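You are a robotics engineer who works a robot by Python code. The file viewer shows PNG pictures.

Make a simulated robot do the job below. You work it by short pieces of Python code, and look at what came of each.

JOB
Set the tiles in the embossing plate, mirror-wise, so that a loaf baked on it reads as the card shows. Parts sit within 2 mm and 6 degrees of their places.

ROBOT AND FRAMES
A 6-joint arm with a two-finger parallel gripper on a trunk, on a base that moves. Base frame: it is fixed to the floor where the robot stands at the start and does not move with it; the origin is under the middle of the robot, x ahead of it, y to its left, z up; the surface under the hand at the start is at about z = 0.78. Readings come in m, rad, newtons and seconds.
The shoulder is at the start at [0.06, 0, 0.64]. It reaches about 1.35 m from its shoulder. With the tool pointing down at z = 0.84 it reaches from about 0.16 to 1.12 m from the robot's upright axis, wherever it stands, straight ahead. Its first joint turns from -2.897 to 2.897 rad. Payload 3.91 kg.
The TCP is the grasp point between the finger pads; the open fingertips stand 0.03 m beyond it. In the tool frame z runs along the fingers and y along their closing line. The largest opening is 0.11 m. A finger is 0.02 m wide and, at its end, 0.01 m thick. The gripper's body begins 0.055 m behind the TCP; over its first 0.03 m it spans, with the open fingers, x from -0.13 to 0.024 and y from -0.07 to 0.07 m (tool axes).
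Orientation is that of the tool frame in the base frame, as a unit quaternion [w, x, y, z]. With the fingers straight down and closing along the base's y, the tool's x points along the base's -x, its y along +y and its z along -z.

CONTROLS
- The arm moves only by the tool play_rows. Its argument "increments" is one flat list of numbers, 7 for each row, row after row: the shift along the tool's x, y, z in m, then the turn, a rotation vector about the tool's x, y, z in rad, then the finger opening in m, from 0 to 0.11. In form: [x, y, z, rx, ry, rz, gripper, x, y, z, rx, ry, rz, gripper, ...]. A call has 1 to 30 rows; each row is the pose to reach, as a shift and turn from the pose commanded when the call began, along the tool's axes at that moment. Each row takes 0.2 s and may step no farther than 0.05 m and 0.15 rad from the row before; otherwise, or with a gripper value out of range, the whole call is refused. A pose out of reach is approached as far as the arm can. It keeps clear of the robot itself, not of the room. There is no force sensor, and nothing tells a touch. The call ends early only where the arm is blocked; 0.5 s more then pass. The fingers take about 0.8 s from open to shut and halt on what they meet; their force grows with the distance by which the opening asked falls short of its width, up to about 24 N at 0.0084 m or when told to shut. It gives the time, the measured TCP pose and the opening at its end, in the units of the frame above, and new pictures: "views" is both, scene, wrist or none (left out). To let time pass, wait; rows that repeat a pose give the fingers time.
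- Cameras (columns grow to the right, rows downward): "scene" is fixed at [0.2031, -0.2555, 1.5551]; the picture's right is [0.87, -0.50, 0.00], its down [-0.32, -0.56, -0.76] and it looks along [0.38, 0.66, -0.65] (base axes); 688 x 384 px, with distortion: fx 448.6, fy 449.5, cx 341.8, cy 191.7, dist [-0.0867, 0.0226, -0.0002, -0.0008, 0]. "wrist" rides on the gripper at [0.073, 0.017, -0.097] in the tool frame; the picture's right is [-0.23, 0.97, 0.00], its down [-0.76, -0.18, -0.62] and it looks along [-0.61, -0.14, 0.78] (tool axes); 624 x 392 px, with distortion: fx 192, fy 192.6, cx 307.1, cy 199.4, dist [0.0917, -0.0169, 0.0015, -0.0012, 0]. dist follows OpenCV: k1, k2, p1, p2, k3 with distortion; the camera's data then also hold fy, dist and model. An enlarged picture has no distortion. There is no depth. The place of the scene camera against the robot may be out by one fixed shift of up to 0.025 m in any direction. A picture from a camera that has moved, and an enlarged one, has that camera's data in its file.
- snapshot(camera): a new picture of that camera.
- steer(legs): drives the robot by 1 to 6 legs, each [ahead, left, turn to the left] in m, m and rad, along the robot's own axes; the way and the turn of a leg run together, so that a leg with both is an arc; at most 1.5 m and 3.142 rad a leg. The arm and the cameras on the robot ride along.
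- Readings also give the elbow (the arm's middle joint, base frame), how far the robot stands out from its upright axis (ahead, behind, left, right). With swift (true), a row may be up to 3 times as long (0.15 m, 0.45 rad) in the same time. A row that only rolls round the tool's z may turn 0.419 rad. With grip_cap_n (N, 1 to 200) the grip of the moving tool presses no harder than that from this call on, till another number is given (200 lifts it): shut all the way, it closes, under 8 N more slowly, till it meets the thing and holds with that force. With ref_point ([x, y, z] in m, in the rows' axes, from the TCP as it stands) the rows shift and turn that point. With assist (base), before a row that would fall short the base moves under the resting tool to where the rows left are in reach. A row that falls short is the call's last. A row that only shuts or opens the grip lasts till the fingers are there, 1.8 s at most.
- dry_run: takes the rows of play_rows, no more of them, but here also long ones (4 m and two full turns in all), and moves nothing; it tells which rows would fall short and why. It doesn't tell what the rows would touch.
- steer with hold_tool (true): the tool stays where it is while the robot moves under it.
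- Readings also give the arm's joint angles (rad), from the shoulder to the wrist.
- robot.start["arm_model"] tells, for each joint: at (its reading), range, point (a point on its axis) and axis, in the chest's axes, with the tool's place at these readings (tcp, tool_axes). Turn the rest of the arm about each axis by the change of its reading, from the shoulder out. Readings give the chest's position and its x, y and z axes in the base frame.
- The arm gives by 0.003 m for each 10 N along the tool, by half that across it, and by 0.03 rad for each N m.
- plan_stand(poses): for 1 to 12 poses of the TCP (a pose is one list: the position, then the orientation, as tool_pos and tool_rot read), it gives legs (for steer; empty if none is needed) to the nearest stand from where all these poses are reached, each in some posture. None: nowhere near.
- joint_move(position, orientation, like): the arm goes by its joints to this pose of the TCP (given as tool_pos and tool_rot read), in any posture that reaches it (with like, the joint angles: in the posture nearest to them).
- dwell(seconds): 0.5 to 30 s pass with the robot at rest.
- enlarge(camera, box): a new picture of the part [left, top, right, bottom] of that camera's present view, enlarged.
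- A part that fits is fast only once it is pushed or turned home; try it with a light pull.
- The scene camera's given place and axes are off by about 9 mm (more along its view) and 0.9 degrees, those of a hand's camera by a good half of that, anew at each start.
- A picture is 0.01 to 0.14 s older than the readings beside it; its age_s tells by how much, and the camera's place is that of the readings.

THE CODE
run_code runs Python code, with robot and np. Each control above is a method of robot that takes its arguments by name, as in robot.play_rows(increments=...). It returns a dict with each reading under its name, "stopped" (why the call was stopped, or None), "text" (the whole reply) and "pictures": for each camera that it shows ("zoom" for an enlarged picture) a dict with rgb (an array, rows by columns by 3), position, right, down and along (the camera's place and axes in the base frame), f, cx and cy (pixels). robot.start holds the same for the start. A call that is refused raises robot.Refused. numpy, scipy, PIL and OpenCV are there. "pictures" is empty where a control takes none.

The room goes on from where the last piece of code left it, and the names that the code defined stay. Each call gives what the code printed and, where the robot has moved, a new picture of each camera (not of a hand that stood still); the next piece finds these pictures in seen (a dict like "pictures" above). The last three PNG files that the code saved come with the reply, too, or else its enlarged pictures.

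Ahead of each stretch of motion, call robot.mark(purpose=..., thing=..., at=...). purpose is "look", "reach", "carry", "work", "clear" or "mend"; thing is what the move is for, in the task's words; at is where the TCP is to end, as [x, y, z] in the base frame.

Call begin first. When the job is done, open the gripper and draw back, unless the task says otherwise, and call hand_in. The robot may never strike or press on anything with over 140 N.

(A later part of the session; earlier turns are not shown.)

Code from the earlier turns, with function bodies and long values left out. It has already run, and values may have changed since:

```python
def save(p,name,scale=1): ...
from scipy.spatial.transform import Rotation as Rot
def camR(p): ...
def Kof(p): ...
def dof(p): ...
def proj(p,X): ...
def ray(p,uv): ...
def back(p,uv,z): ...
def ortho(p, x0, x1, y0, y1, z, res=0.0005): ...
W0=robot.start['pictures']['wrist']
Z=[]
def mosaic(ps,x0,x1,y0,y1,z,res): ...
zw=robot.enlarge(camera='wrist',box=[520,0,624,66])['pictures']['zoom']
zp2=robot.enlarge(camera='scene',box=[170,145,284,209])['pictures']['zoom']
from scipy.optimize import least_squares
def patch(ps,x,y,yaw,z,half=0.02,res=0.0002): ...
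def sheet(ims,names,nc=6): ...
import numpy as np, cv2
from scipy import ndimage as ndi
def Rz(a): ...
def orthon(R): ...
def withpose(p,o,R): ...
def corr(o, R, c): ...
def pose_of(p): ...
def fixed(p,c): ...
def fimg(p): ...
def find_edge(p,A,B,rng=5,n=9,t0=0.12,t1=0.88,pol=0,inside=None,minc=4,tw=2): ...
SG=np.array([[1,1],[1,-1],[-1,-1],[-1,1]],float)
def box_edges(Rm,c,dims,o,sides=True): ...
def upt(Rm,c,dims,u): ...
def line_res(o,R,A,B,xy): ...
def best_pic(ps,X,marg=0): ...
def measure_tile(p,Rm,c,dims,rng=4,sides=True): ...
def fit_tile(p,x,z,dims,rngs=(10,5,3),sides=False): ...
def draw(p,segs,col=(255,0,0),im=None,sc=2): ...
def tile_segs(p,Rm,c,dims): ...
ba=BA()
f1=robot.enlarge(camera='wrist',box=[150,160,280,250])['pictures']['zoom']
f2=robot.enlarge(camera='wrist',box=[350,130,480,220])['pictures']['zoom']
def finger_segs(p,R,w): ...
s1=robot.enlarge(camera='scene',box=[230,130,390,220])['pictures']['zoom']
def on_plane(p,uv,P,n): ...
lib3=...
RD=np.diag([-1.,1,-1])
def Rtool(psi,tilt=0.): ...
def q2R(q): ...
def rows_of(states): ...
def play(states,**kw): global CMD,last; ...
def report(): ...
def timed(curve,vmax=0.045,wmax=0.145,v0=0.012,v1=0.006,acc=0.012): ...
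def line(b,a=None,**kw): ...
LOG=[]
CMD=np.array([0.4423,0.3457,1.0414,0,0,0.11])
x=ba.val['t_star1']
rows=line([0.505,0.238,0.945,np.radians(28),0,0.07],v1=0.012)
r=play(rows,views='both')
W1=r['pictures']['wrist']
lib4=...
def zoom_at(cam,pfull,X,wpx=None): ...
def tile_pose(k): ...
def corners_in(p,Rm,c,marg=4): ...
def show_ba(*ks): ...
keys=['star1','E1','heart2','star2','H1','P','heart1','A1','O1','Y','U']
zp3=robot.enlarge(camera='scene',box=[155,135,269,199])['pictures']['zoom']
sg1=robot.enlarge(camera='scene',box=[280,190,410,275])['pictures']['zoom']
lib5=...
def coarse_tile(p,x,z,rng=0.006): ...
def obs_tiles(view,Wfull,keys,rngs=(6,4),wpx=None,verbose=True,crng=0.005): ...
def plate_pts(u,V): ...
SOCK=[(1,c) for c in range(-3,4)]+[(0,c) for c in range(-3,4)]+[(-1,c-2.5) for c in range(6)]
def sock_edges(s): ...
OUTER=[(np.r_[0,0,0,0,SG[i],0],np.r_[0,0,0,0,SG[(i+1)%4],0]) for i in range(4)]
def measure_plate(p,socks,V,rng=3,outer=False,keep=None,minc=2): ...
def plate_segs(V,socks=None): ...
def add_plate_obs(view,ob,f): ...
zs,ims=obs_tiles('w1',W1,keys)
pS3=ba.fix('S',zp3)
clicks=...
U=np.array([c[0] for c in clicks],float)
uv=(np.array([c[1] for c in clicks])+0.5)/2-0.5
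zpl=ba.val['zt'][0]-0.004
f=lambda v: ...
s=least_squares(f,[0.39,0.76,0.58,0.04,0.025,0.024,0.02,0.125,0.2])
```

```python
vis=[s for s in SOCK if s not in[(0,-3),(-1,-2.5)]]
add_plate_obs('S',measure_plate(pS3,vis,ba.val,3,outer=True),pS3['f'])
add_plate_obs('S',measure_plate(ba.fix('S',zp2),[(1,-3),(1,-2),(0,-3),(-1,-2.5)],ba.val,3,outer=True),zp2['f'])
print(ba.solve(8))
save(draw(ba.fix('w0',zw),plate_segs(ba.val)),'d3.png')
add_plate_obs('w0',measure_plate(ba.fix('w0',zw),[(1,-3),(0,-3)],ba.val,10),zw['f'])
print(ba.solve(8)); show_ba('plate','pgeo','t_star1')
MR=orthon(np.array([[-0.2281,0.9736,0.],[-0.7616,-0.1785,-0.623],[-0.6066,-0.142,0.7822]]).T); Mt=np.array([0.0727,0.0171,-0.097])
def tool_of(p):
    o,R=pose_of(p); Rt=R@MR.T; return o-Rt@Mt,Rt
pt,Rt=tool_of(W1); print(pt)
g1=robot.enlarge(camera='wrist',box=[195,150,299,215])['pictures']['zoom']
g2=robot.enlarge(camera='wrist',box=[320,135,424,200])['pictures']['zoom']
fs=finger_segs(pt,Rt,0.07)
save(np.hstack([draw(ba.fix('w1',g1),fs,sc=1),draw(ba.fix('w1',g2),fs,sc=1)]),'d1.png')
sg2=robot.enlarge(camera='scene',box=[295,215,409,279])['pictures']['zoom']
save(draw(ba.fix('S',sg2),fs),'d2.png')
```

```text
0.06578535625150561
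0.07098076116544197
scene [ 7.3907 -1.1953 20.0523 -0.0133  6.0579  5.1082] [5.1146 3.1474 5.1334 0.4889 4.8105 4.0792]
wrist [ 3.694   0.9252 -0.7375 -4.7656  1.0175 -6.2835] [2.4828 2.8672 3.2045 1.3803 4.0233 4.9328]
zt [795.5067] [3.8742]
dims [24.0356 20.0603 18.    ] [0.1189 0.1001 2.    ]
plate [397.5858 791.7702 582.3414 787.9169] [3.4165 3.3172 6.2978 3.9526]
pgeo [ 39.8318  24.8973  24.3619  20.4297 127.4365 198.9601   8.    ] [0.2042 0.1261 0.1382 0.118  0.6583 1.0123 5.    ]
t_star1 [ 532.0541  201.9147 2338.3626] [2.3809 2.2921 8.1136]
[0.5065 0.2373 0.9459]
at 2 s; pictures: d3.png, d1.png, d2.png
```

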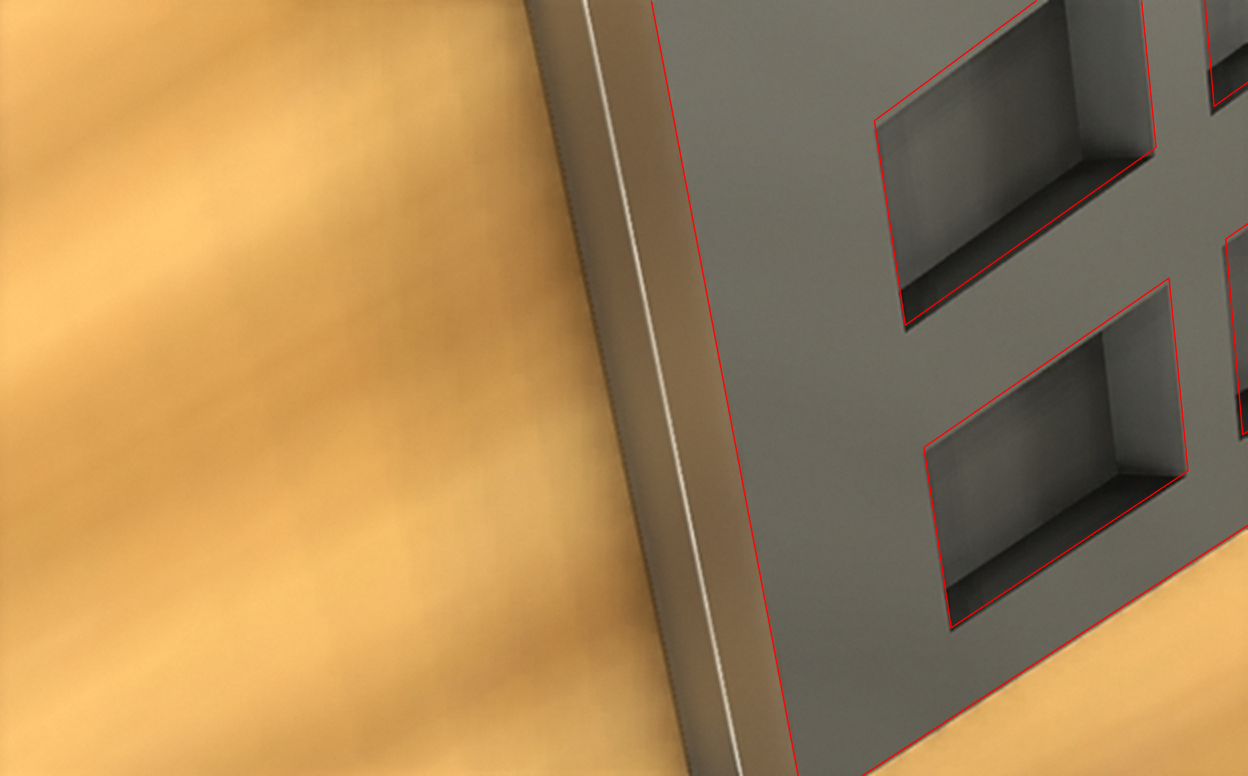

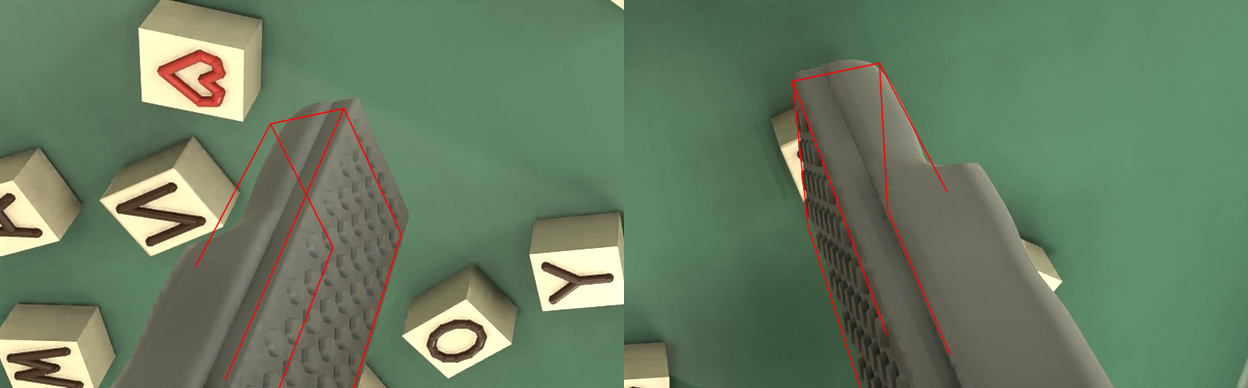

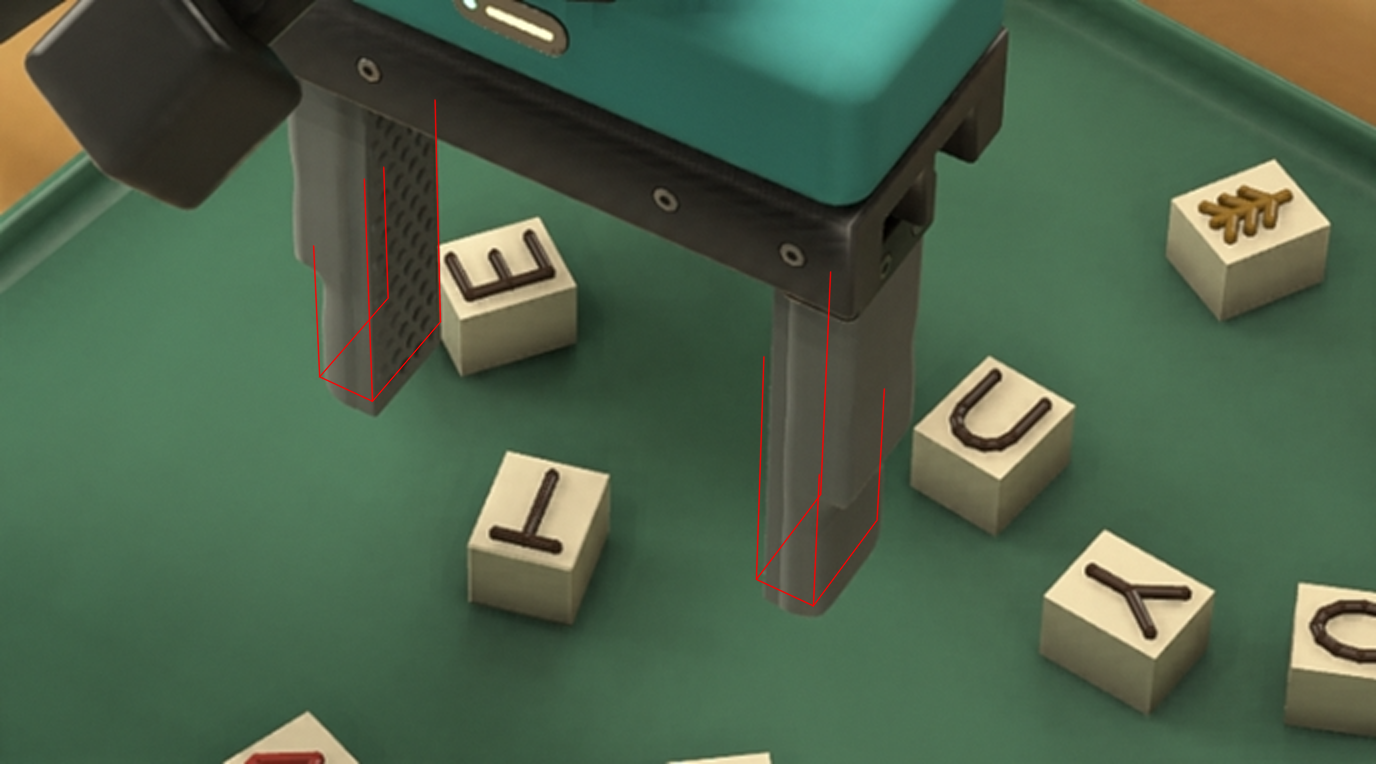

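```python
lib6=r'''
def tool_pose(view,V=None):
    V=V or ba.val; cam,o,R=ba.views[view]; o,R=corr(o,R,V['v_'+view]); Rt=R@MR.T; return o-Rt@Mt,Rt
_pts0=BA.pts; _deps0=BA.deps
def _pts(s,obj,u,V):
    if isinstance(obj,tuple):
        pt,Rt=tool_pose(obj[1],V); u=np.asarray(u,float); g=V['fin']
        return pt+np.stack([u[...,0]*g[0],u[...,1]*(obj[2]/2+g[1]),u[...,2]],-1)@Rt.T
    return _pts0(s,obj,u,V)
def _deps(s,view,obj):
    if isinstance(obj,tuple):
        cam=s.views[view][0]; return [cam,'v_'+obj[1],'fin']
    return _deps0(s,view,obj)
BA.pts=_pts; BA.deps=_deps
def obs_finger(view,q,obj,edges,rng,im=None):
    p=ba.fix(view,q); ob=[]
    for ua,ub in edges:
        for xy in find_edge(p,ba.pts(obj,ua,ba.val),ba.pts(obj,ub,ba.val),rng=rng,n=7,t0=0.2,t1=0.8,minc=2): ob.append(np.r_[ua,ub,xy])
    ob=np.array(ob)
    im=draw(p,[(ba.pts(obj,a,ba.val),ba.pts(obj,b,ba.val)) for a,b in edges],sc=1)
    for xy in ob[:,6:]: cv2.circle(im,(int(xy[0]*p['f']+p['cx']+.5),int(xy[1]*p['f']+p['cy']+.5)),2,(0,255,255),-1)
    return (view,obj,ob[:,:3],ob[:,3:6],ob[:,6:],p['f']*0.3),im
'''
exec(lib6)
ba.add('fin',[0.0098,0.],[0.0005,0.0002])
tip=lambda s:((-1,s,0.03),(1,s,0.03)); bk=lambda s,z=-0.0:((-1,s,0.03),(-1,s,z)); fr=lambda s,z=0.0:((1,s,0.03),(1,s,z))
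jobs=[('w1',g1,('fin','w1',0.07),[tip(-1),bk(-1,0.005)]),('w1',g2,('fin','w1',0.07),[tip(1),bk(1,0.005)]),
      ('w0',f1,('fin','w0',0.11),[tip(-1),bk(-1)]),('w0',f2,('fin','w0',0.11),[tip(1),bk(1)]),
      ('S',sg2,('fin','w1',0.07),[tip(1),fr(-1)]),('S',s1,('fin','w0',0.11),[tip(1),bk(1,0.01)])]
base=list(ba.obs)
for rng in (12,6,4):
    res=[obs_finger(*j,rng=rng if j[0]!='S' else max(4,rng*0.6)) for j in jobs]
    ba.obs=base+[x[0] for x in res]; print(ba.solve(8))
show_ba('fin','plate','pgeo','t_star1','v_w0','v_w1')
res=[obs_finger(*j,rng=4) for j in jobs]
for x in res: print(ba.res(x[0],ba.val).round(1))
save(np.vstack([np.hstack([res[0][1],res[1][1]]),np.hstack([res[2][1],res[3][1]])]),'d1.png'); save(np.hstack([res[4][1],res[5][1]]),'d2.png')
```

```text
0.07304185393442966
0.07261513676876047
0.07220104076980816
scene [ 3.8058 -0.6049 19.6115  0.0169  9.103   7.6715] [2.22   0.7903 3.0147 0.4817 2.7123 2.2766]
wrist [ 3.8084 -0.0013 -1.5508 -4.6782 -1.5814 -3.1441] [0.3977 0.4207 0.551  1.369  2.4279 2.6204]
zt [795.6894] [1.156]
dims [24.0254 20.0518 18.    ] [0.0915 0.0777 2.    ]
fin [9.4717 0.1209] [0.384  0.1459]
plate [398.1991 791.8122 578.3668 788.0783] [1.8402 2.102  3.5233 1.4821]
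pgeo [ 39.817   24.8871  24.3528  20.422  127.3898 198.8794   8.    ] [0.162  0.0977 0.1156 0.0994 0.5237 0.7884 5.    ]
t_star1 [ 530.2566  201.6438 2334.3901] [0.7593 0.7334 6.215 ]
v_w0 [-0.0503  0.2177  0.1353 -0.1294  0.1506 -0.0845] [0.4607 0.453  0.4584 1.2174 1.195  1.1861]
v_w1 [ 0.6361 -0.6855 -0.4845 -0.1531  0.0842 -0.3372] [0.6314 0.5709 0.5638 1.2864 1.2425 1.1932]
[-0.5  0.2 -0.5 -0.  -0.2 -0.2  0.   0.2  0.1 -0.1  0.1  0.1  0.1  0.1]
[-0.7 -1.  -1.1 -0.7 -1.1 -0.4  0.  -0.1 -0.8 -0.7 -0.5 -0.8 -0.7]
[ 0.5  0.3  0.7 -0.1 -0.1  0.  -0.9 -0.1 -0.2]
[ 0.   0.4  0.2  0.6  0.2  0.7  0.3  0.3  0.   0.1  0.2 -0.   0.  -0. ]
[-0.1 -0.5  0.   0.3  0.1  0.3  0.3  0.2  0.2  0.3  0.3  0.2  0.3  0.3]
[ 0.2 -0.   0.2 -0.   0.2  0.8  0.7  0.  -0.4 -0.  -0.7 -0.2]
at 2 s; pictures: d1.png, d2.png
```

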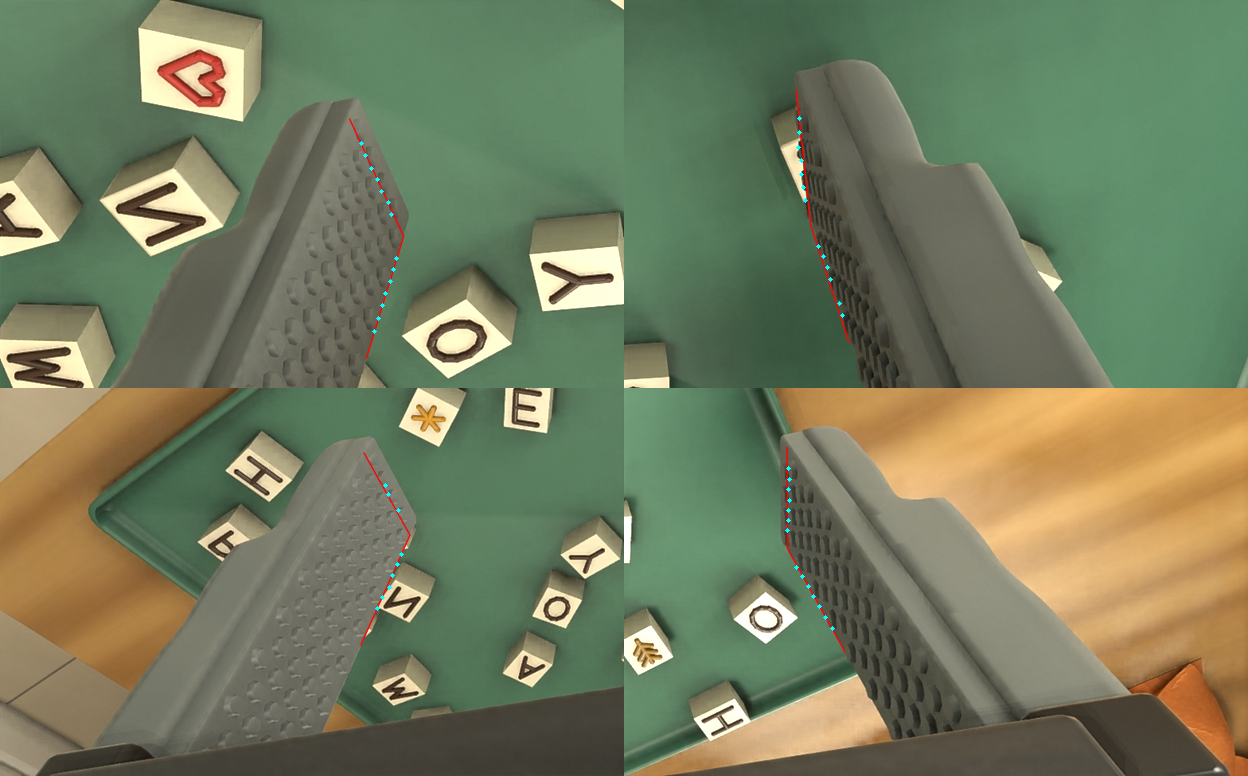

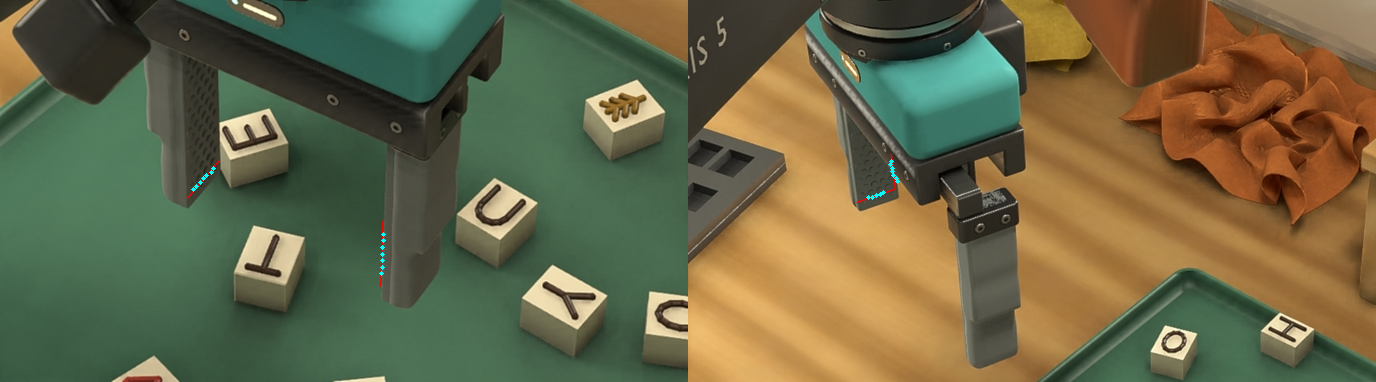

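```python
def chroma(q):
    a=np.asarray(q['rgb']).astype(np.float32); s=a.sum(2,keepdims=True)+10
    z={k:v for k,v in q.items() if k!='_f'}; z['_f']=cv2.GaussianBlur(a/s*600,(0,0),0.7); return z
jobs=[(j[0],chroma(j[1]))+j[2:] for j in jobs]
jobs[5]=jobs[5][:3]+([tip(1)],)
for rng in (16,10,5):
    res=[obs_finger(*j,rng=rng if j[0]!='S' else max(4,rng*0.6)) for j in jobs]
    ba.obs=base+[x[0] for x in res]; print(ba.solve(12))
show_ba('fin','plate','pgeo','t_star1','v_w0','v_w1')
res=[obs_finger(*j,rng=5) for j in jobs]
for x in res: print(ba.res(x[0],ba.val).round(1))
save(np.vstack([np.hstack([res[0][1],res[1][1]]),np.hstack([res[2][1],res[3][1]])]),'d1.png'); save(np.hstack([res[4][1],res[5][1]]),'d2.png')
```

```text
0.07261732805738995
0.07192630807051861
0.07183531071964012
scene [ 5.1832 -4.5086 16.6648 -0.026   7.1797  5.9613] [2.3109 0.7789 3.0378 0.4818 2.8854 2.432 ]
wrist [ 3.4596  3.0087 -5.6107 -4.7769 -0.0238 -5.3238] [0.4174 0.4167 0.5467 1.3716 2.576  2.8075]
zt [800.8892] [1.1528]
dims [24.0141 20.0424 18.    ] [0.0921 0.0781 2.    ]
fin [9.4453 0.1643] [0.3869 0.1456]
plate [396.8081 791.3282 580.9758 793.2342] [1.949  2.1063 3.7571 1.4638]
pgeo [ 39.7991  24.8743  24.342   20.4125 127.3321 198.7767   8.    ] [0.1616 0.0976 0.1153 0.0989 0.5228 0.7874 5.    ]
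t_star1 [ 530.3236  201.7589 2336.9962] [0.7608 0.7491 6.35  ]
v_w0 [-0.1127  0.1837  0.1394 -0.0587  0.1966  0.054 ] [0.4622 0.453  0.4581 1.217  1.1953 1.1848]
v_w1 [ 0.813  -0.5166 -0.3761 -0.1189  0.2154 -0.1687] [0.643  0.5753 0.562  1.2892 1.2403 1.1916]
[-0.2 -0.1 -0.1 -0.1 -0.1 -0.  -0.   0.2  0.2  0.2  0.3  0.1  0.2  0.2]
[-0.2  0.6 -0.2 -0.1  1.1 -0.2  0.6 -0.4  0.   0.6 -0.4 -0.4  0.5  0.3]
[ 0.3  0.3  0.3  0.3  0.3  0.3  0.3 -1.1 -1.1 -0.1 -0.1 -0.1  0. ]
[ 0.   0.1  0.1  0.1 -0.  -0.1  0.1 -0.   0.1 -0.  -0.   0.2 -0.  -0.1]
[-0.2 -0.1 -0.1  0.   0.   0.   0.   0.3  0.4  0.3  0.3  0.3  0.3  0.2]
[0.  0.  0.1 0.1 0.1 0.1 0.1]
at 2 s; pictures: d1.png, d2.png
```

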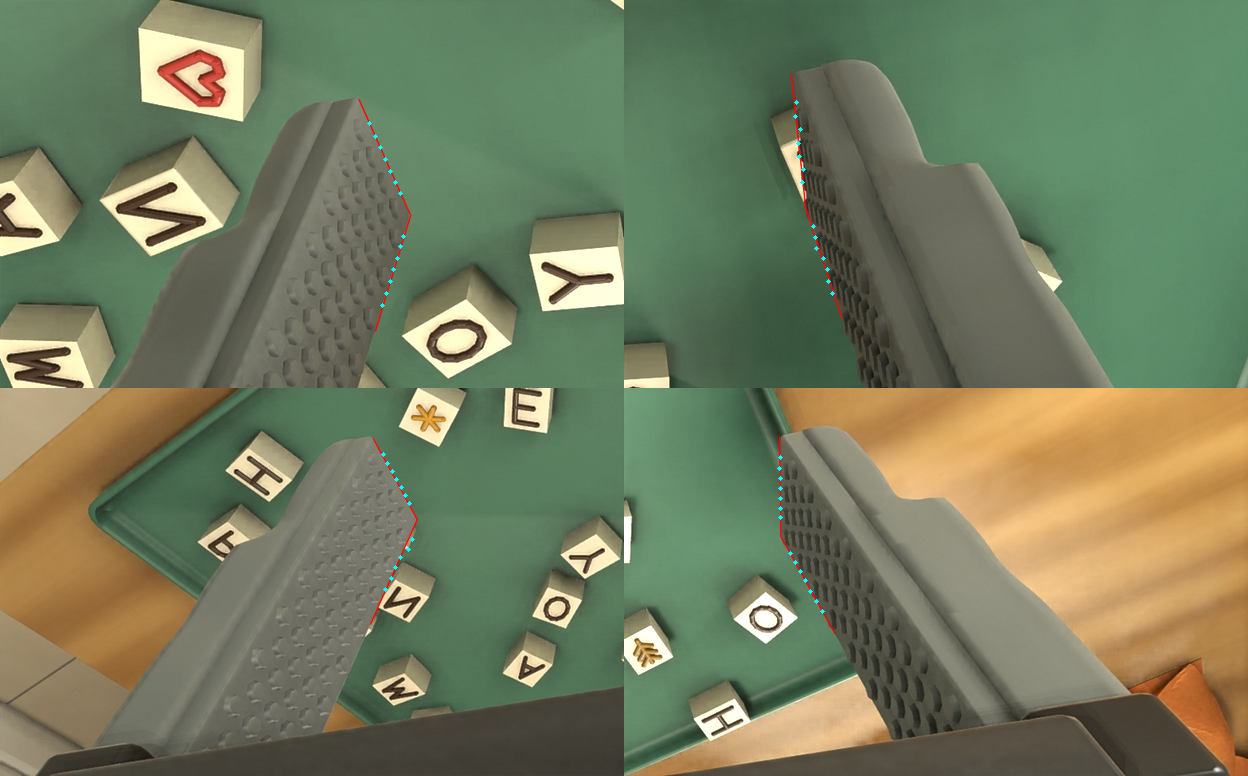

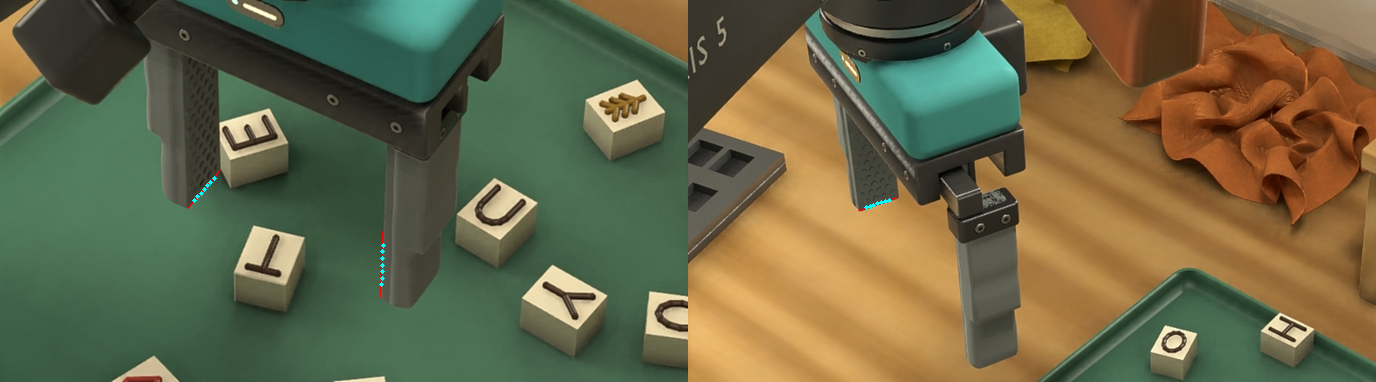

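```python
x=ba.val['t_star1']; zt_=ba.val['zt'][0]
r=play(line([x[0],x[1],zt_+0.047,x[2]-np.pi/2,0,0.038]),views='wrist'); report()
W2=r['pictures']['wrist']; print(tool_of(W2)[0]-CMD[:3])
ba.add_view('w2',W2,'wrist',sig=(0.001,)*3+(0.002,)*3)
keys=['star1','E1','H1','heart2','heart1','P','T']
zs,ims=obs_tiles('w2',W2,keys,rngs=(8,5),wpx=130)
save(sheet(ims,keys),'d1.png'); save(zs[0],'d2.png',2)
```

```text
t 4.2 cmd [0.5303 0.2018 0.8479] psi 43.9 err mm [1.  0.3 1.9] mrad [ 0.7 -1.9  0. ] w 0.0377 q7 -21
[-0.0003  0.0005  0.0011]
star1 [-0.3 -0.4  1.8] 36 0.62
E1 [ -15.   -21.1 -167.5] 13 0.39
H1 [-0.  -0.   1.1] 36 0.49
heart2 [ 0.1 -1.4  5.5] 36 0.68
heart1 [-0.3 -0.1  3.8] 36 0.31
P [-0.1  0.1  1.2] 36 0.43
T [-0.7 -1.8  2. ] 13 0.04
at 4 s; pictures: scene, wrist, d1.png, d2.png
```

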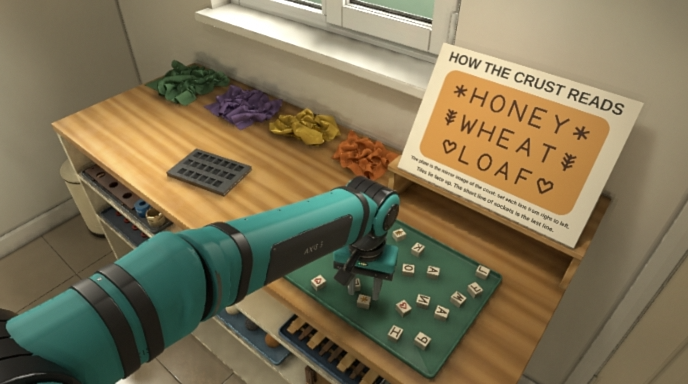

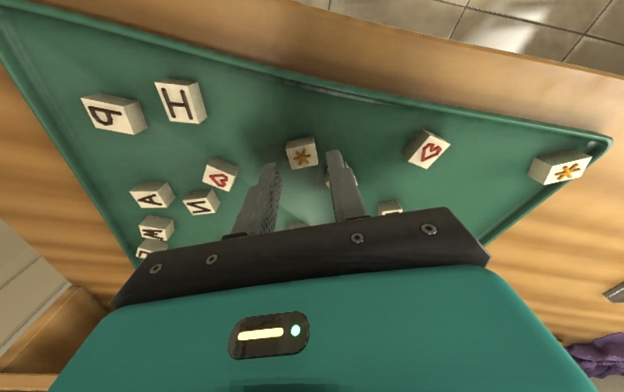

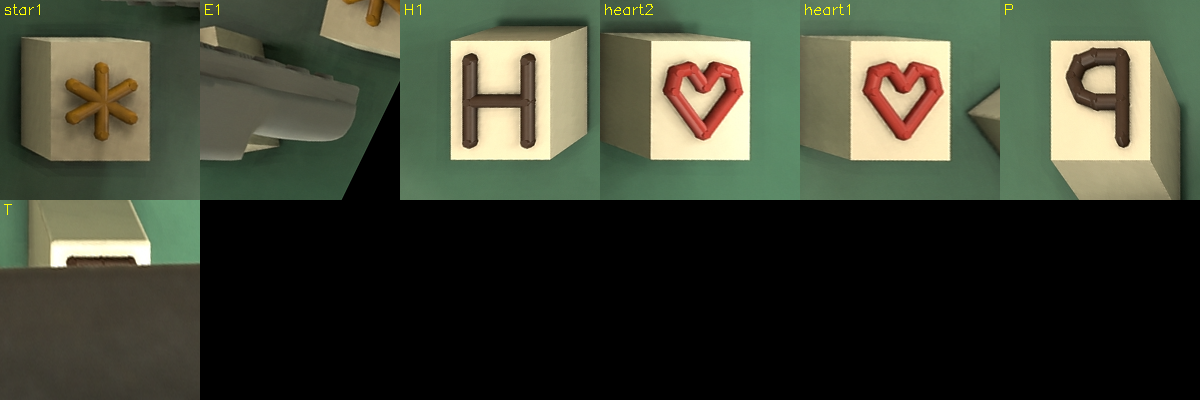

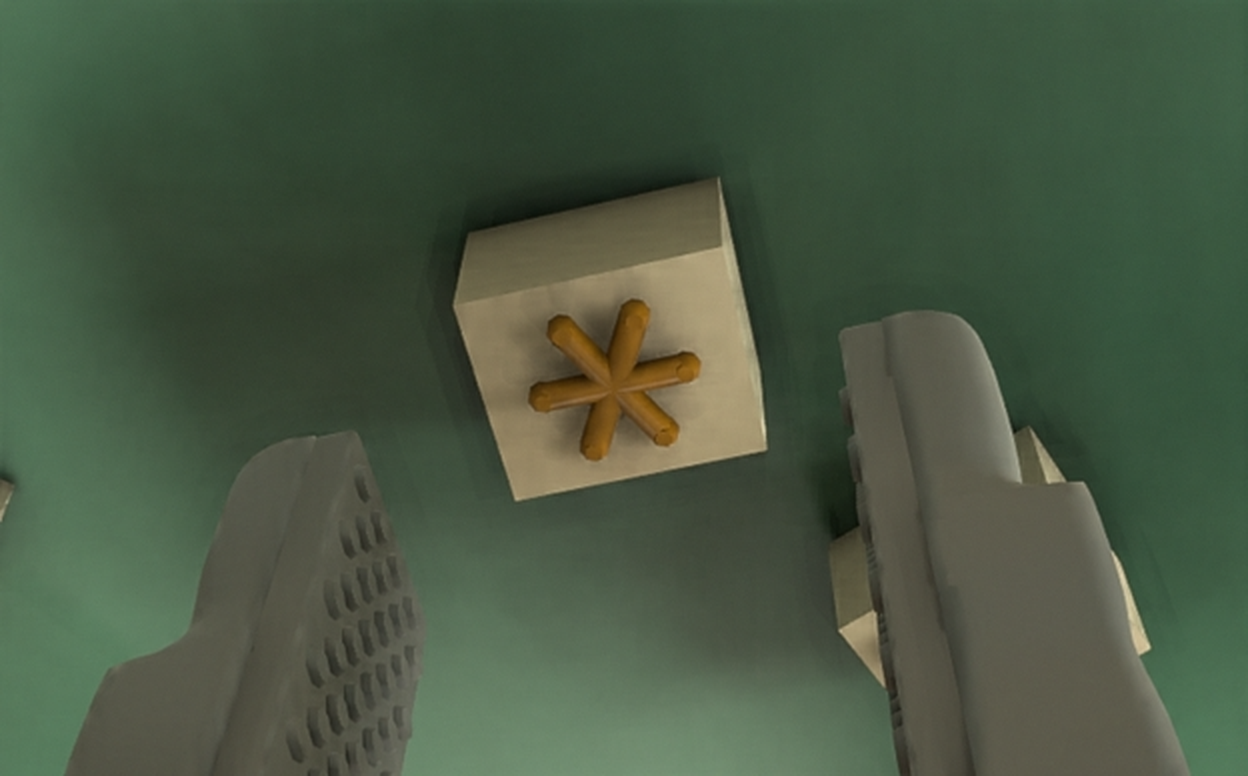

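```python
zstar=zs[0]
_,ims=obs_tiles('w2',W2,['star2','A1','N'],rngs=(8,5))
zp4=robot.enlarge(camera='scene',box=[152,138,266,202])['pictures']['zoom']
add_plate_obs('S',measure_plate(ba.fix('S',zp4),SOCK,ba.val,3,outer=True),zp4['f'])
sg3=robot.enlarge(camera='scene',box=[310,255,424,319])['pictures']['zoom']
g3=robot.enlarge(camera='wrist',box=[245,143,360,215])['pictures']['zoom']
ba.prior['fin']=(np.array([0.0098,0.0003]),np.array([0.0005,0.001]))
ba.prior['pgeo']=(np.array([0.04,0.025,0.0245,0.0205,0.128,0.2,0.008]),np.array([0.0001,0.00005,0.001,0.001,0.001,0.001,0.005]))
base=[o for o in ba.obs if not isinstance(o[1],tuple)]
print(ba.solve(8))
jobs+=[('w2',chroma(g3),('fin','w2',0.038),[tip(-1),bk(-1,0.01),tip(1)]),('S',chroma(sg3),('fin','w2',0.038),[fr(-1)])]
for rng in (10,6,5):
    res=[obs_finger(*j,rng=rng if j[0]!='S' else max(4,rng*0.6)) for j in jobs]
    ba.obs=base+[x[0] for x in res]; print(ba.solve(12))
show_ba('fin','plate','pgeo','t_star1','v_w0','v_w1','v_w2')
res=[obs_finger(*j,rng=5) for j in jobs]
for x in res: print(ba.res(x[0],ba.val).round(1))
save(res[6][1],'d1.png',2); save(res[7][1],'d2.png',2)
p=ba.fix('w2',zstar); save(draw(p,tile_segs(p,*tile_pose('star1'),ba.val['dims'])),'d3.png')
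```

```text
star2 [ 0.4 -2.5  2.6] 36 0.61
A1 [-0.5  0.1  2.3] 36 0.32
N [-0.6 -0.1  1. ] 36 0.22
0.07505015553166111
0.07539784091873013
0.07509268836550011
0.07495107130973408
scene [ 5.594  -4.6522 13.0104 -0.1123  7.051   5.9392] [2.02   0.6974 1.4614 0.4196 2.5387 2.1286]
wrist [ 3.4182  3.0448 -6.2436 -4.9604  0.2866 -4.9119] [0.3619 0.3952 0.467  1.1771 2.2687 2.5093]
zt [799.933] [0.6902]
dims [24.1053 20.1157 18.    ] [0.0432 0.0383 2.    ]
fin [9.4201 0.3277] [0.3765 0.1356]
plate [396.4769 793.6069 580.9664 792.1075] [1.7921 1.0632 3.2821 0.9382]
pgeo [ 39.988   24.9909  24.4402  20.493  127.9339 199.7678   8.    ] [0.0612 0.0352 0.0607 0.0528 0.2219 0.3075 5.    ]
t_star1 [ 530.6084  201.2651 2337.3969] [0.6019 0.5159 5.1897]
v_w0 [ 0.0198  0.1322  0.0312  0.0915 -0.0189 -0.4195] [0.4382 0.4239 0.423  1.0891 1.0415 1.0257]
v_w1 [ 0.5255 -0.6149 -0.0175  0.1764 -0.1924 -0.7441] [0.4744 0.4807 0.4428 1.132  1.0683 1.0234]
v_w2 [-0.3597 -0.0041 -0.1798 -0.3736  0.8437  1.4505] [0.513  0.5446 0.5012 1.1945 1.0406 1.0196]
[-0.1 -0.  -0.   0.  -0.   0.1  0.1  0.1  0.2  0.1  0.2  0.1  0.2  0.1]
[-0.2  0.5 -0.2 -0.1  1.1 -0.2  0.5 -0.4  0.   0.7 -0.4 -0.4  0.5  0.7]
[ 0.2  0.2  0.2  0.2  0.2  0.3  0.2 -1.1 -1.  -0.  -0.  -0.1  0.1]
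[ 0.2  0.2  0.2  0.2  0.1  0.   0.3 -0.1 -0.  -0.  -0.1  0.  -0.1 -0.2]
[-0.2 -0.2 -0.1 -0.  -0.  -0.   0.   0.3  0.3  0.3  0.3  0.3  0.3  0.2]
[0.  0.1 0.1 0.1 0.1 0.1 0.1]
[ 0.  -0.1  0.  -0.   0.   0.   0.   0.2 -0.1  0.1  0.1  0.2  0.  -0.1 -1.3 -1.4 -1.2 -1.2  0.3]
[-0.3 -0.1 -0.1 -0.3 -0.  -0.1 -0. ]
at 4 s; pictures: d1.png, d2.png, d3.png
```

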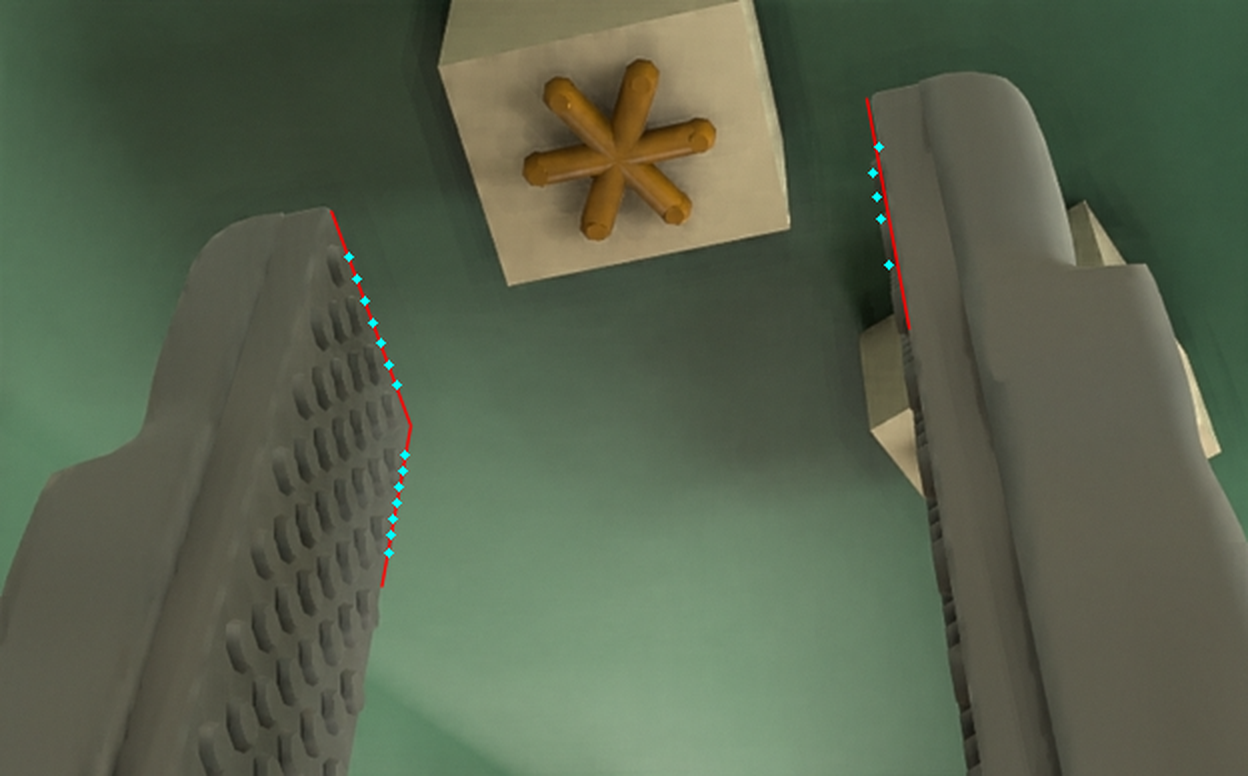

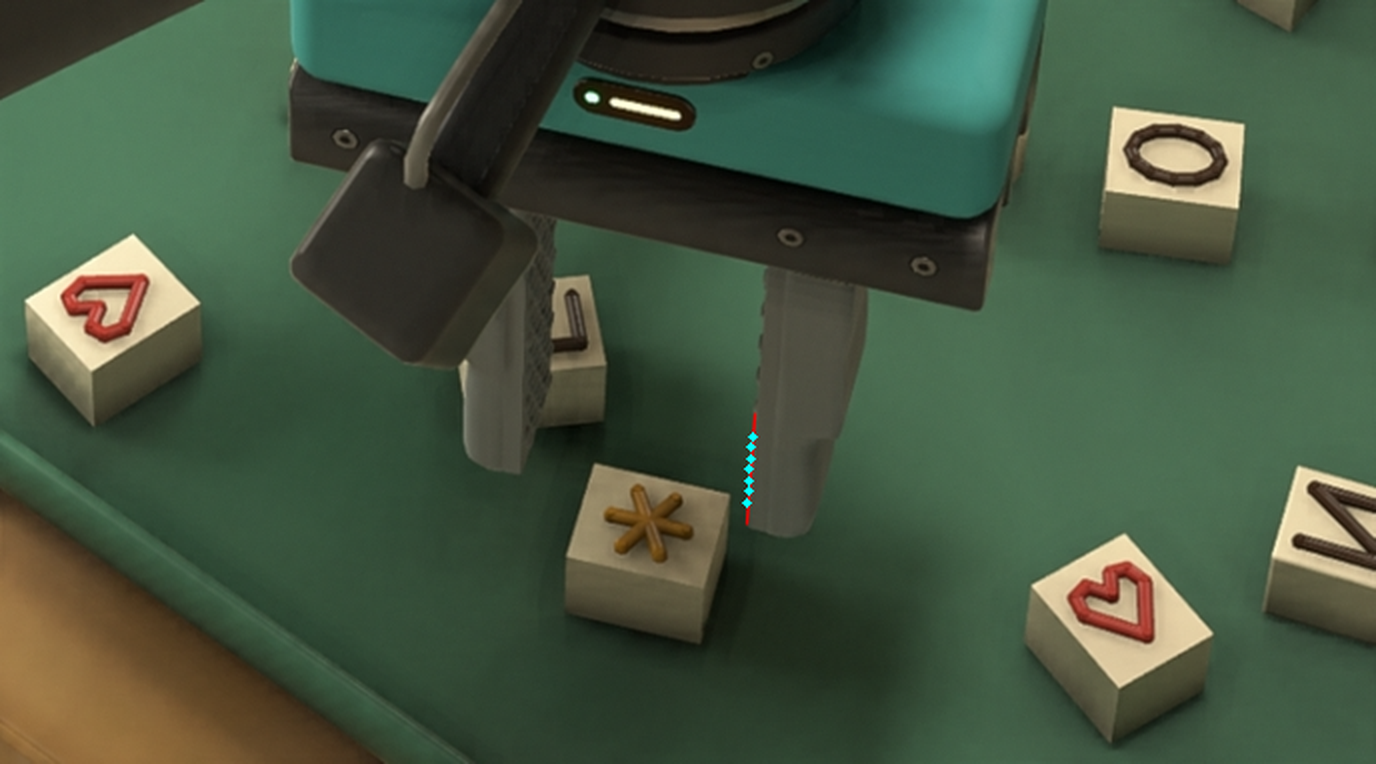

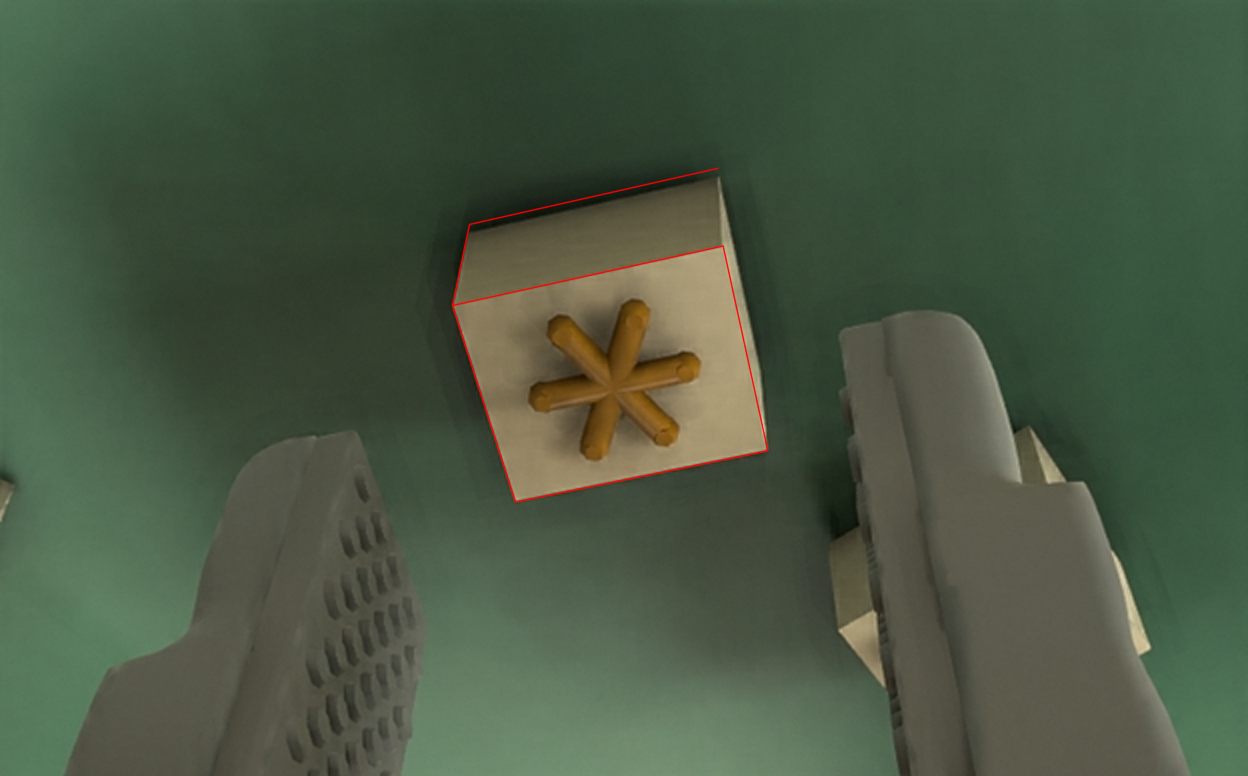

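```python
def scan(p,fn,vals,t0=0.2,t1=0.8):
    out=[]
    for v in vals:
        A,B=fn(v); uv=proj(p,A+(B-A)*np.linspace(t0,t1,30)[:,None]).astype(np.float32)
        out.append(cv2.remap(np.asarray(p['rgb']).astype(np.float32),uv[None,:,0],uv[None,:,1],cv2.INTER_LINEAR).mean((0,1)))
    return np.array(out)
def peaks(vals,pr,n=3):
    g=np.linalg.norm(ndi.gaussian_filter1d(pr,1.5,axis=0,order=1),axis=1)
    ii=[i for i in range(1,len(g)-1) if g[i]>g[i-1] and g[i]>=g[i+1]]; ii.sort(key=lambda i:-g[i])
    return [(round(vals[i]*1e3,2),round(float(g[i]),1)) for i in ii[:n]]
hs=np.arange(0.010,0.022,0.0001)
for view,q,k in [('w2',zstar,'star1'),('S',sg3,'heart1'),('S',sg3,'heart2'),('S',Z[5],'H1'),('S',Z[5],'star1')]:
    p=ba.fix(view,q); Rm,c=tile_pose(k)
    for ua,ub,kind in box_edges(Rm,c,ba.val['dims'],p['position']):
        if kind=='bot': print(view,k,peaks(hs,scan(p,lambda h:(upt(Rm,c,[.024,.02,h],ua),upt(Rm,c,[.024,.02,h],ub)),hs)))
ds=np.arange(0.003,0.014,0.0001)
for view,q,s_ in [('w0',zw,(0,-3)),('S',zp4,(0,0)),('S',zp4,(-1,0.5))]:
    p=ba.fix(view,q)
    for i in (0,3):
        ua,ub=sock_edges(s_)[i]
        print('sock',view,i,peaks(ds,scan(p,lambda d:(plate_pts(ua,ba.val)-[0,0,d],plate_pts(ub,ba.val)-[0,0,d]),ds,0.45,0.55 )))
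ds=np.arange(0.003,0.022,0.0001)
for view,q,i in [('S',zp4,1),('S',zp4,2)]:
    ua,ub=OUTER[i]; print('outer',peaks(ds,scan(ba.fix(view,q),lambda d:(plate_pts(ua,ba.val)-[0,0,d],plate_pts(ub,ba.val)-[0,0,d]),ds),4))
pt,Rt=tool_pose('w2'); Rm,c=tile_pose('star1'); print('tool-cmd',pt-CMD[:3],'tile in tool',Rt.T@(c-pt),Rot.from_matrix(Rt@Rtool(CMD[3]).T).as_rotvec())
save(zp4,'d1.png',2)
```

```text
w2 star1 [(np.float64(16.1), 8.1), (np.float64(14.5), 1.3), (np.float64(17.1), 0.9)]
S heart1 [(np.float64(15.7), 2.4), (np.float64(18.7), 1.9), (np.float64(11.9), 0.8)]
S heart1 [(np.float64(15.9), 3.4), (np.float64(18.0), 1.0), (np.float64(13.3), 0.6)]
S heart2 [(np.float64(16.1), 5.7), (np.float64(20.9), 0.8), (np.float64(10.3), 0.7)]
S heart2 [(np.float64(15.9), 2.8), (np.float64(18.7), 0.8), (np.float64(17.5), 0.8)]
S H1 [(np.float64(16.2), 3.8), (np.float64(19.7), 1.8), (np.float64(10.5), 0.9)]
S H1 [(np.float64(15.9), 1.0), (np.float64(21.0), 0.7), (np.float64(21.6), 0.7)]
S star1 [(np.float64(16.1), 3.8), (np.float64(18.3), 2.5), (np.float64(13.5), 1.0)]
sock w0 0 [(np.float64(6.8), 10.2), (np.float64(13.1), 1.8), (np.float64(13.6), 1.7)]
sock w0 3 [(np.float64(7.0), 8.1), (np.float64(8.9), 0.9), (np.float64(7.6), 0.9)]
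sock S 0 [(np.float64(6.9), 6.0), (np.float64(10.3), 3.4), (np.float64(9.7), 2.9)]
sock S 3 [(np.float64(12.6), 4.6), (np.float64(13.5), 4.1), (np.float64(7.1), 4.0)]
sock S 0 [(np.float64(6.8), 6.3), (np.float64(9.9), 3.3), (np.float64(10.6), 2.5)]
sock S 3 [(np.float64(7.1), 5.2), (np.float64(13.3), 5.0), (np.float64(3.5), 1.0)]
outer [(np.float64(7.8), 12.3), (np.float64(6.7), 11.5), (np.float64(14.1), 7.3), (np.float64(13.0), 1.8)]
outer [(np.float64(13.9), 5.8), (np.float64(7.2), 1.9), (np.float64(21.4), 1.2), (np.float64(12.5), 0.8)]
tool-cmd [-0.0002  0.0003  0.0013] tile in tool [ 0.0003 -0.0009  0.0493] [ 0.0021 -0.0011  0.    ]
at 4 s; pictures: d1.png
```

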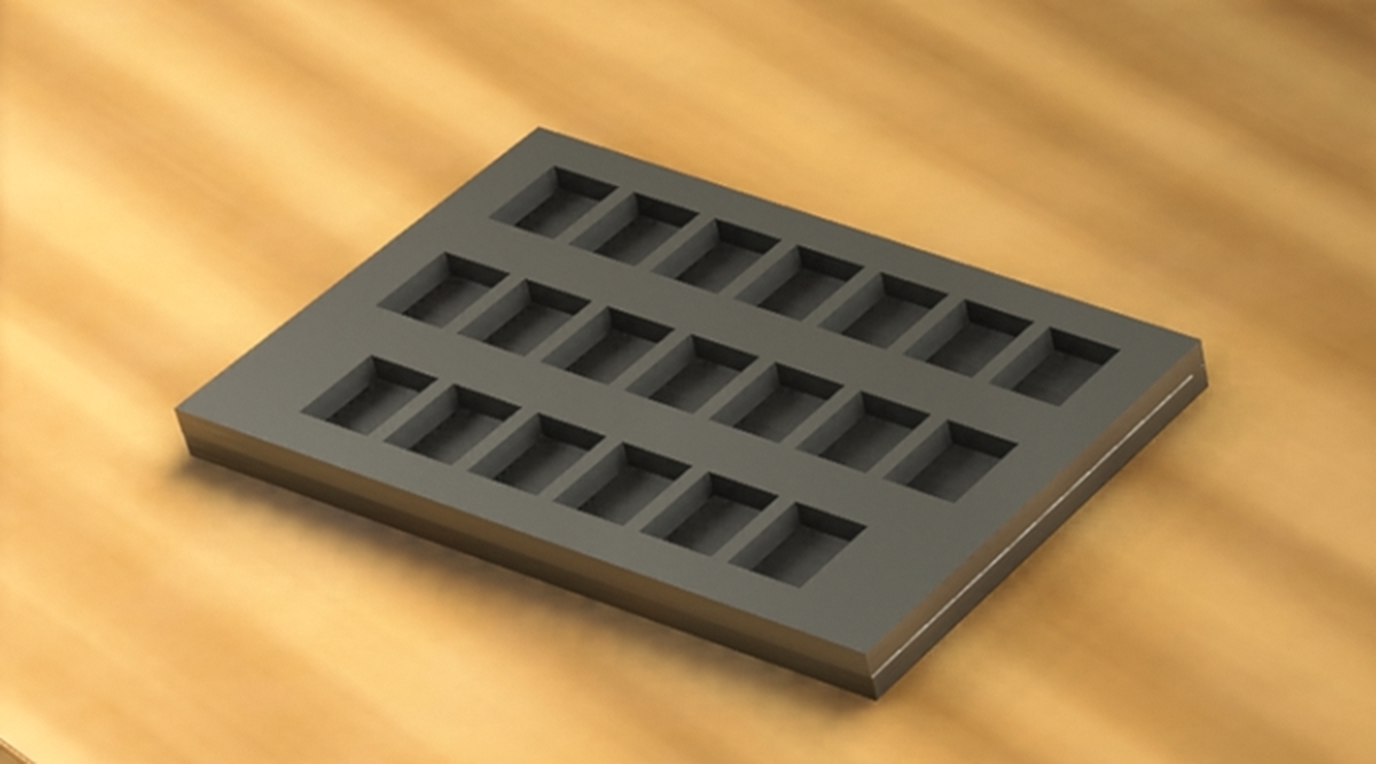

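```python
ba.val['dims'][2]=0.016; ba.prior['dims']=(np.array([.024,.02,.016]),np.array([.0002,.0002,.0001]))
ba.val['pgeo'][6]=0.007; ba.prior['pgeo'][0][6]=0.007
GD=0.023  # tile top in the tool's z
tgt=CMD.copy(); tgt[:3]+=c-(pt+Rt@np.array([0,0,GD]))
rows=list(line(tgt,v0=0.008,v1=0.004,acc=0.006)); g_=tgt.copy(); g_[5]=0.018
r=play(rows+[g_],views='wrist'); report()
W3=r['pictures']['wrist']; print(tool_of(W3)[0]-CMD[:3])
HB=[262,140,366,205]
h3=robot.enlarge(camera='wrist',box=HB)['pictures']['zoom']
lib7=r'''
def in_tool(q):
    """the picture with its calibrated camera pose in the tool frame"""
    return withpose(q,*corr(Mt,MR,ba.val['wrist']))
def held_pose(v):
    return Rot.from_rotvec(v[3:6]).as_matrix()@np.array([[0,1,0],[1,0,0],[0,0,-1.]]),np.array(v[:3])
HD=np.array([0.02405,0.02005,0.016])
'''
exec(lib7)
p=in_tool(h3); save(draw(p,tile_segs(p,*held_pose(np.array([0,0,GD,0,0,0])),HD)),'d1.png')
```

```text
t 5.7 cmd [0.5308 0.201  0.8216] psi 43.9 err mm [-0.4 -1.4  1.1] mrad [0. 0. 0.] w 0.0233 q7 -21
[ 0.0017 -0.001   0.0005]
at 6 s; pictures: scene, wrist, d1.png
```

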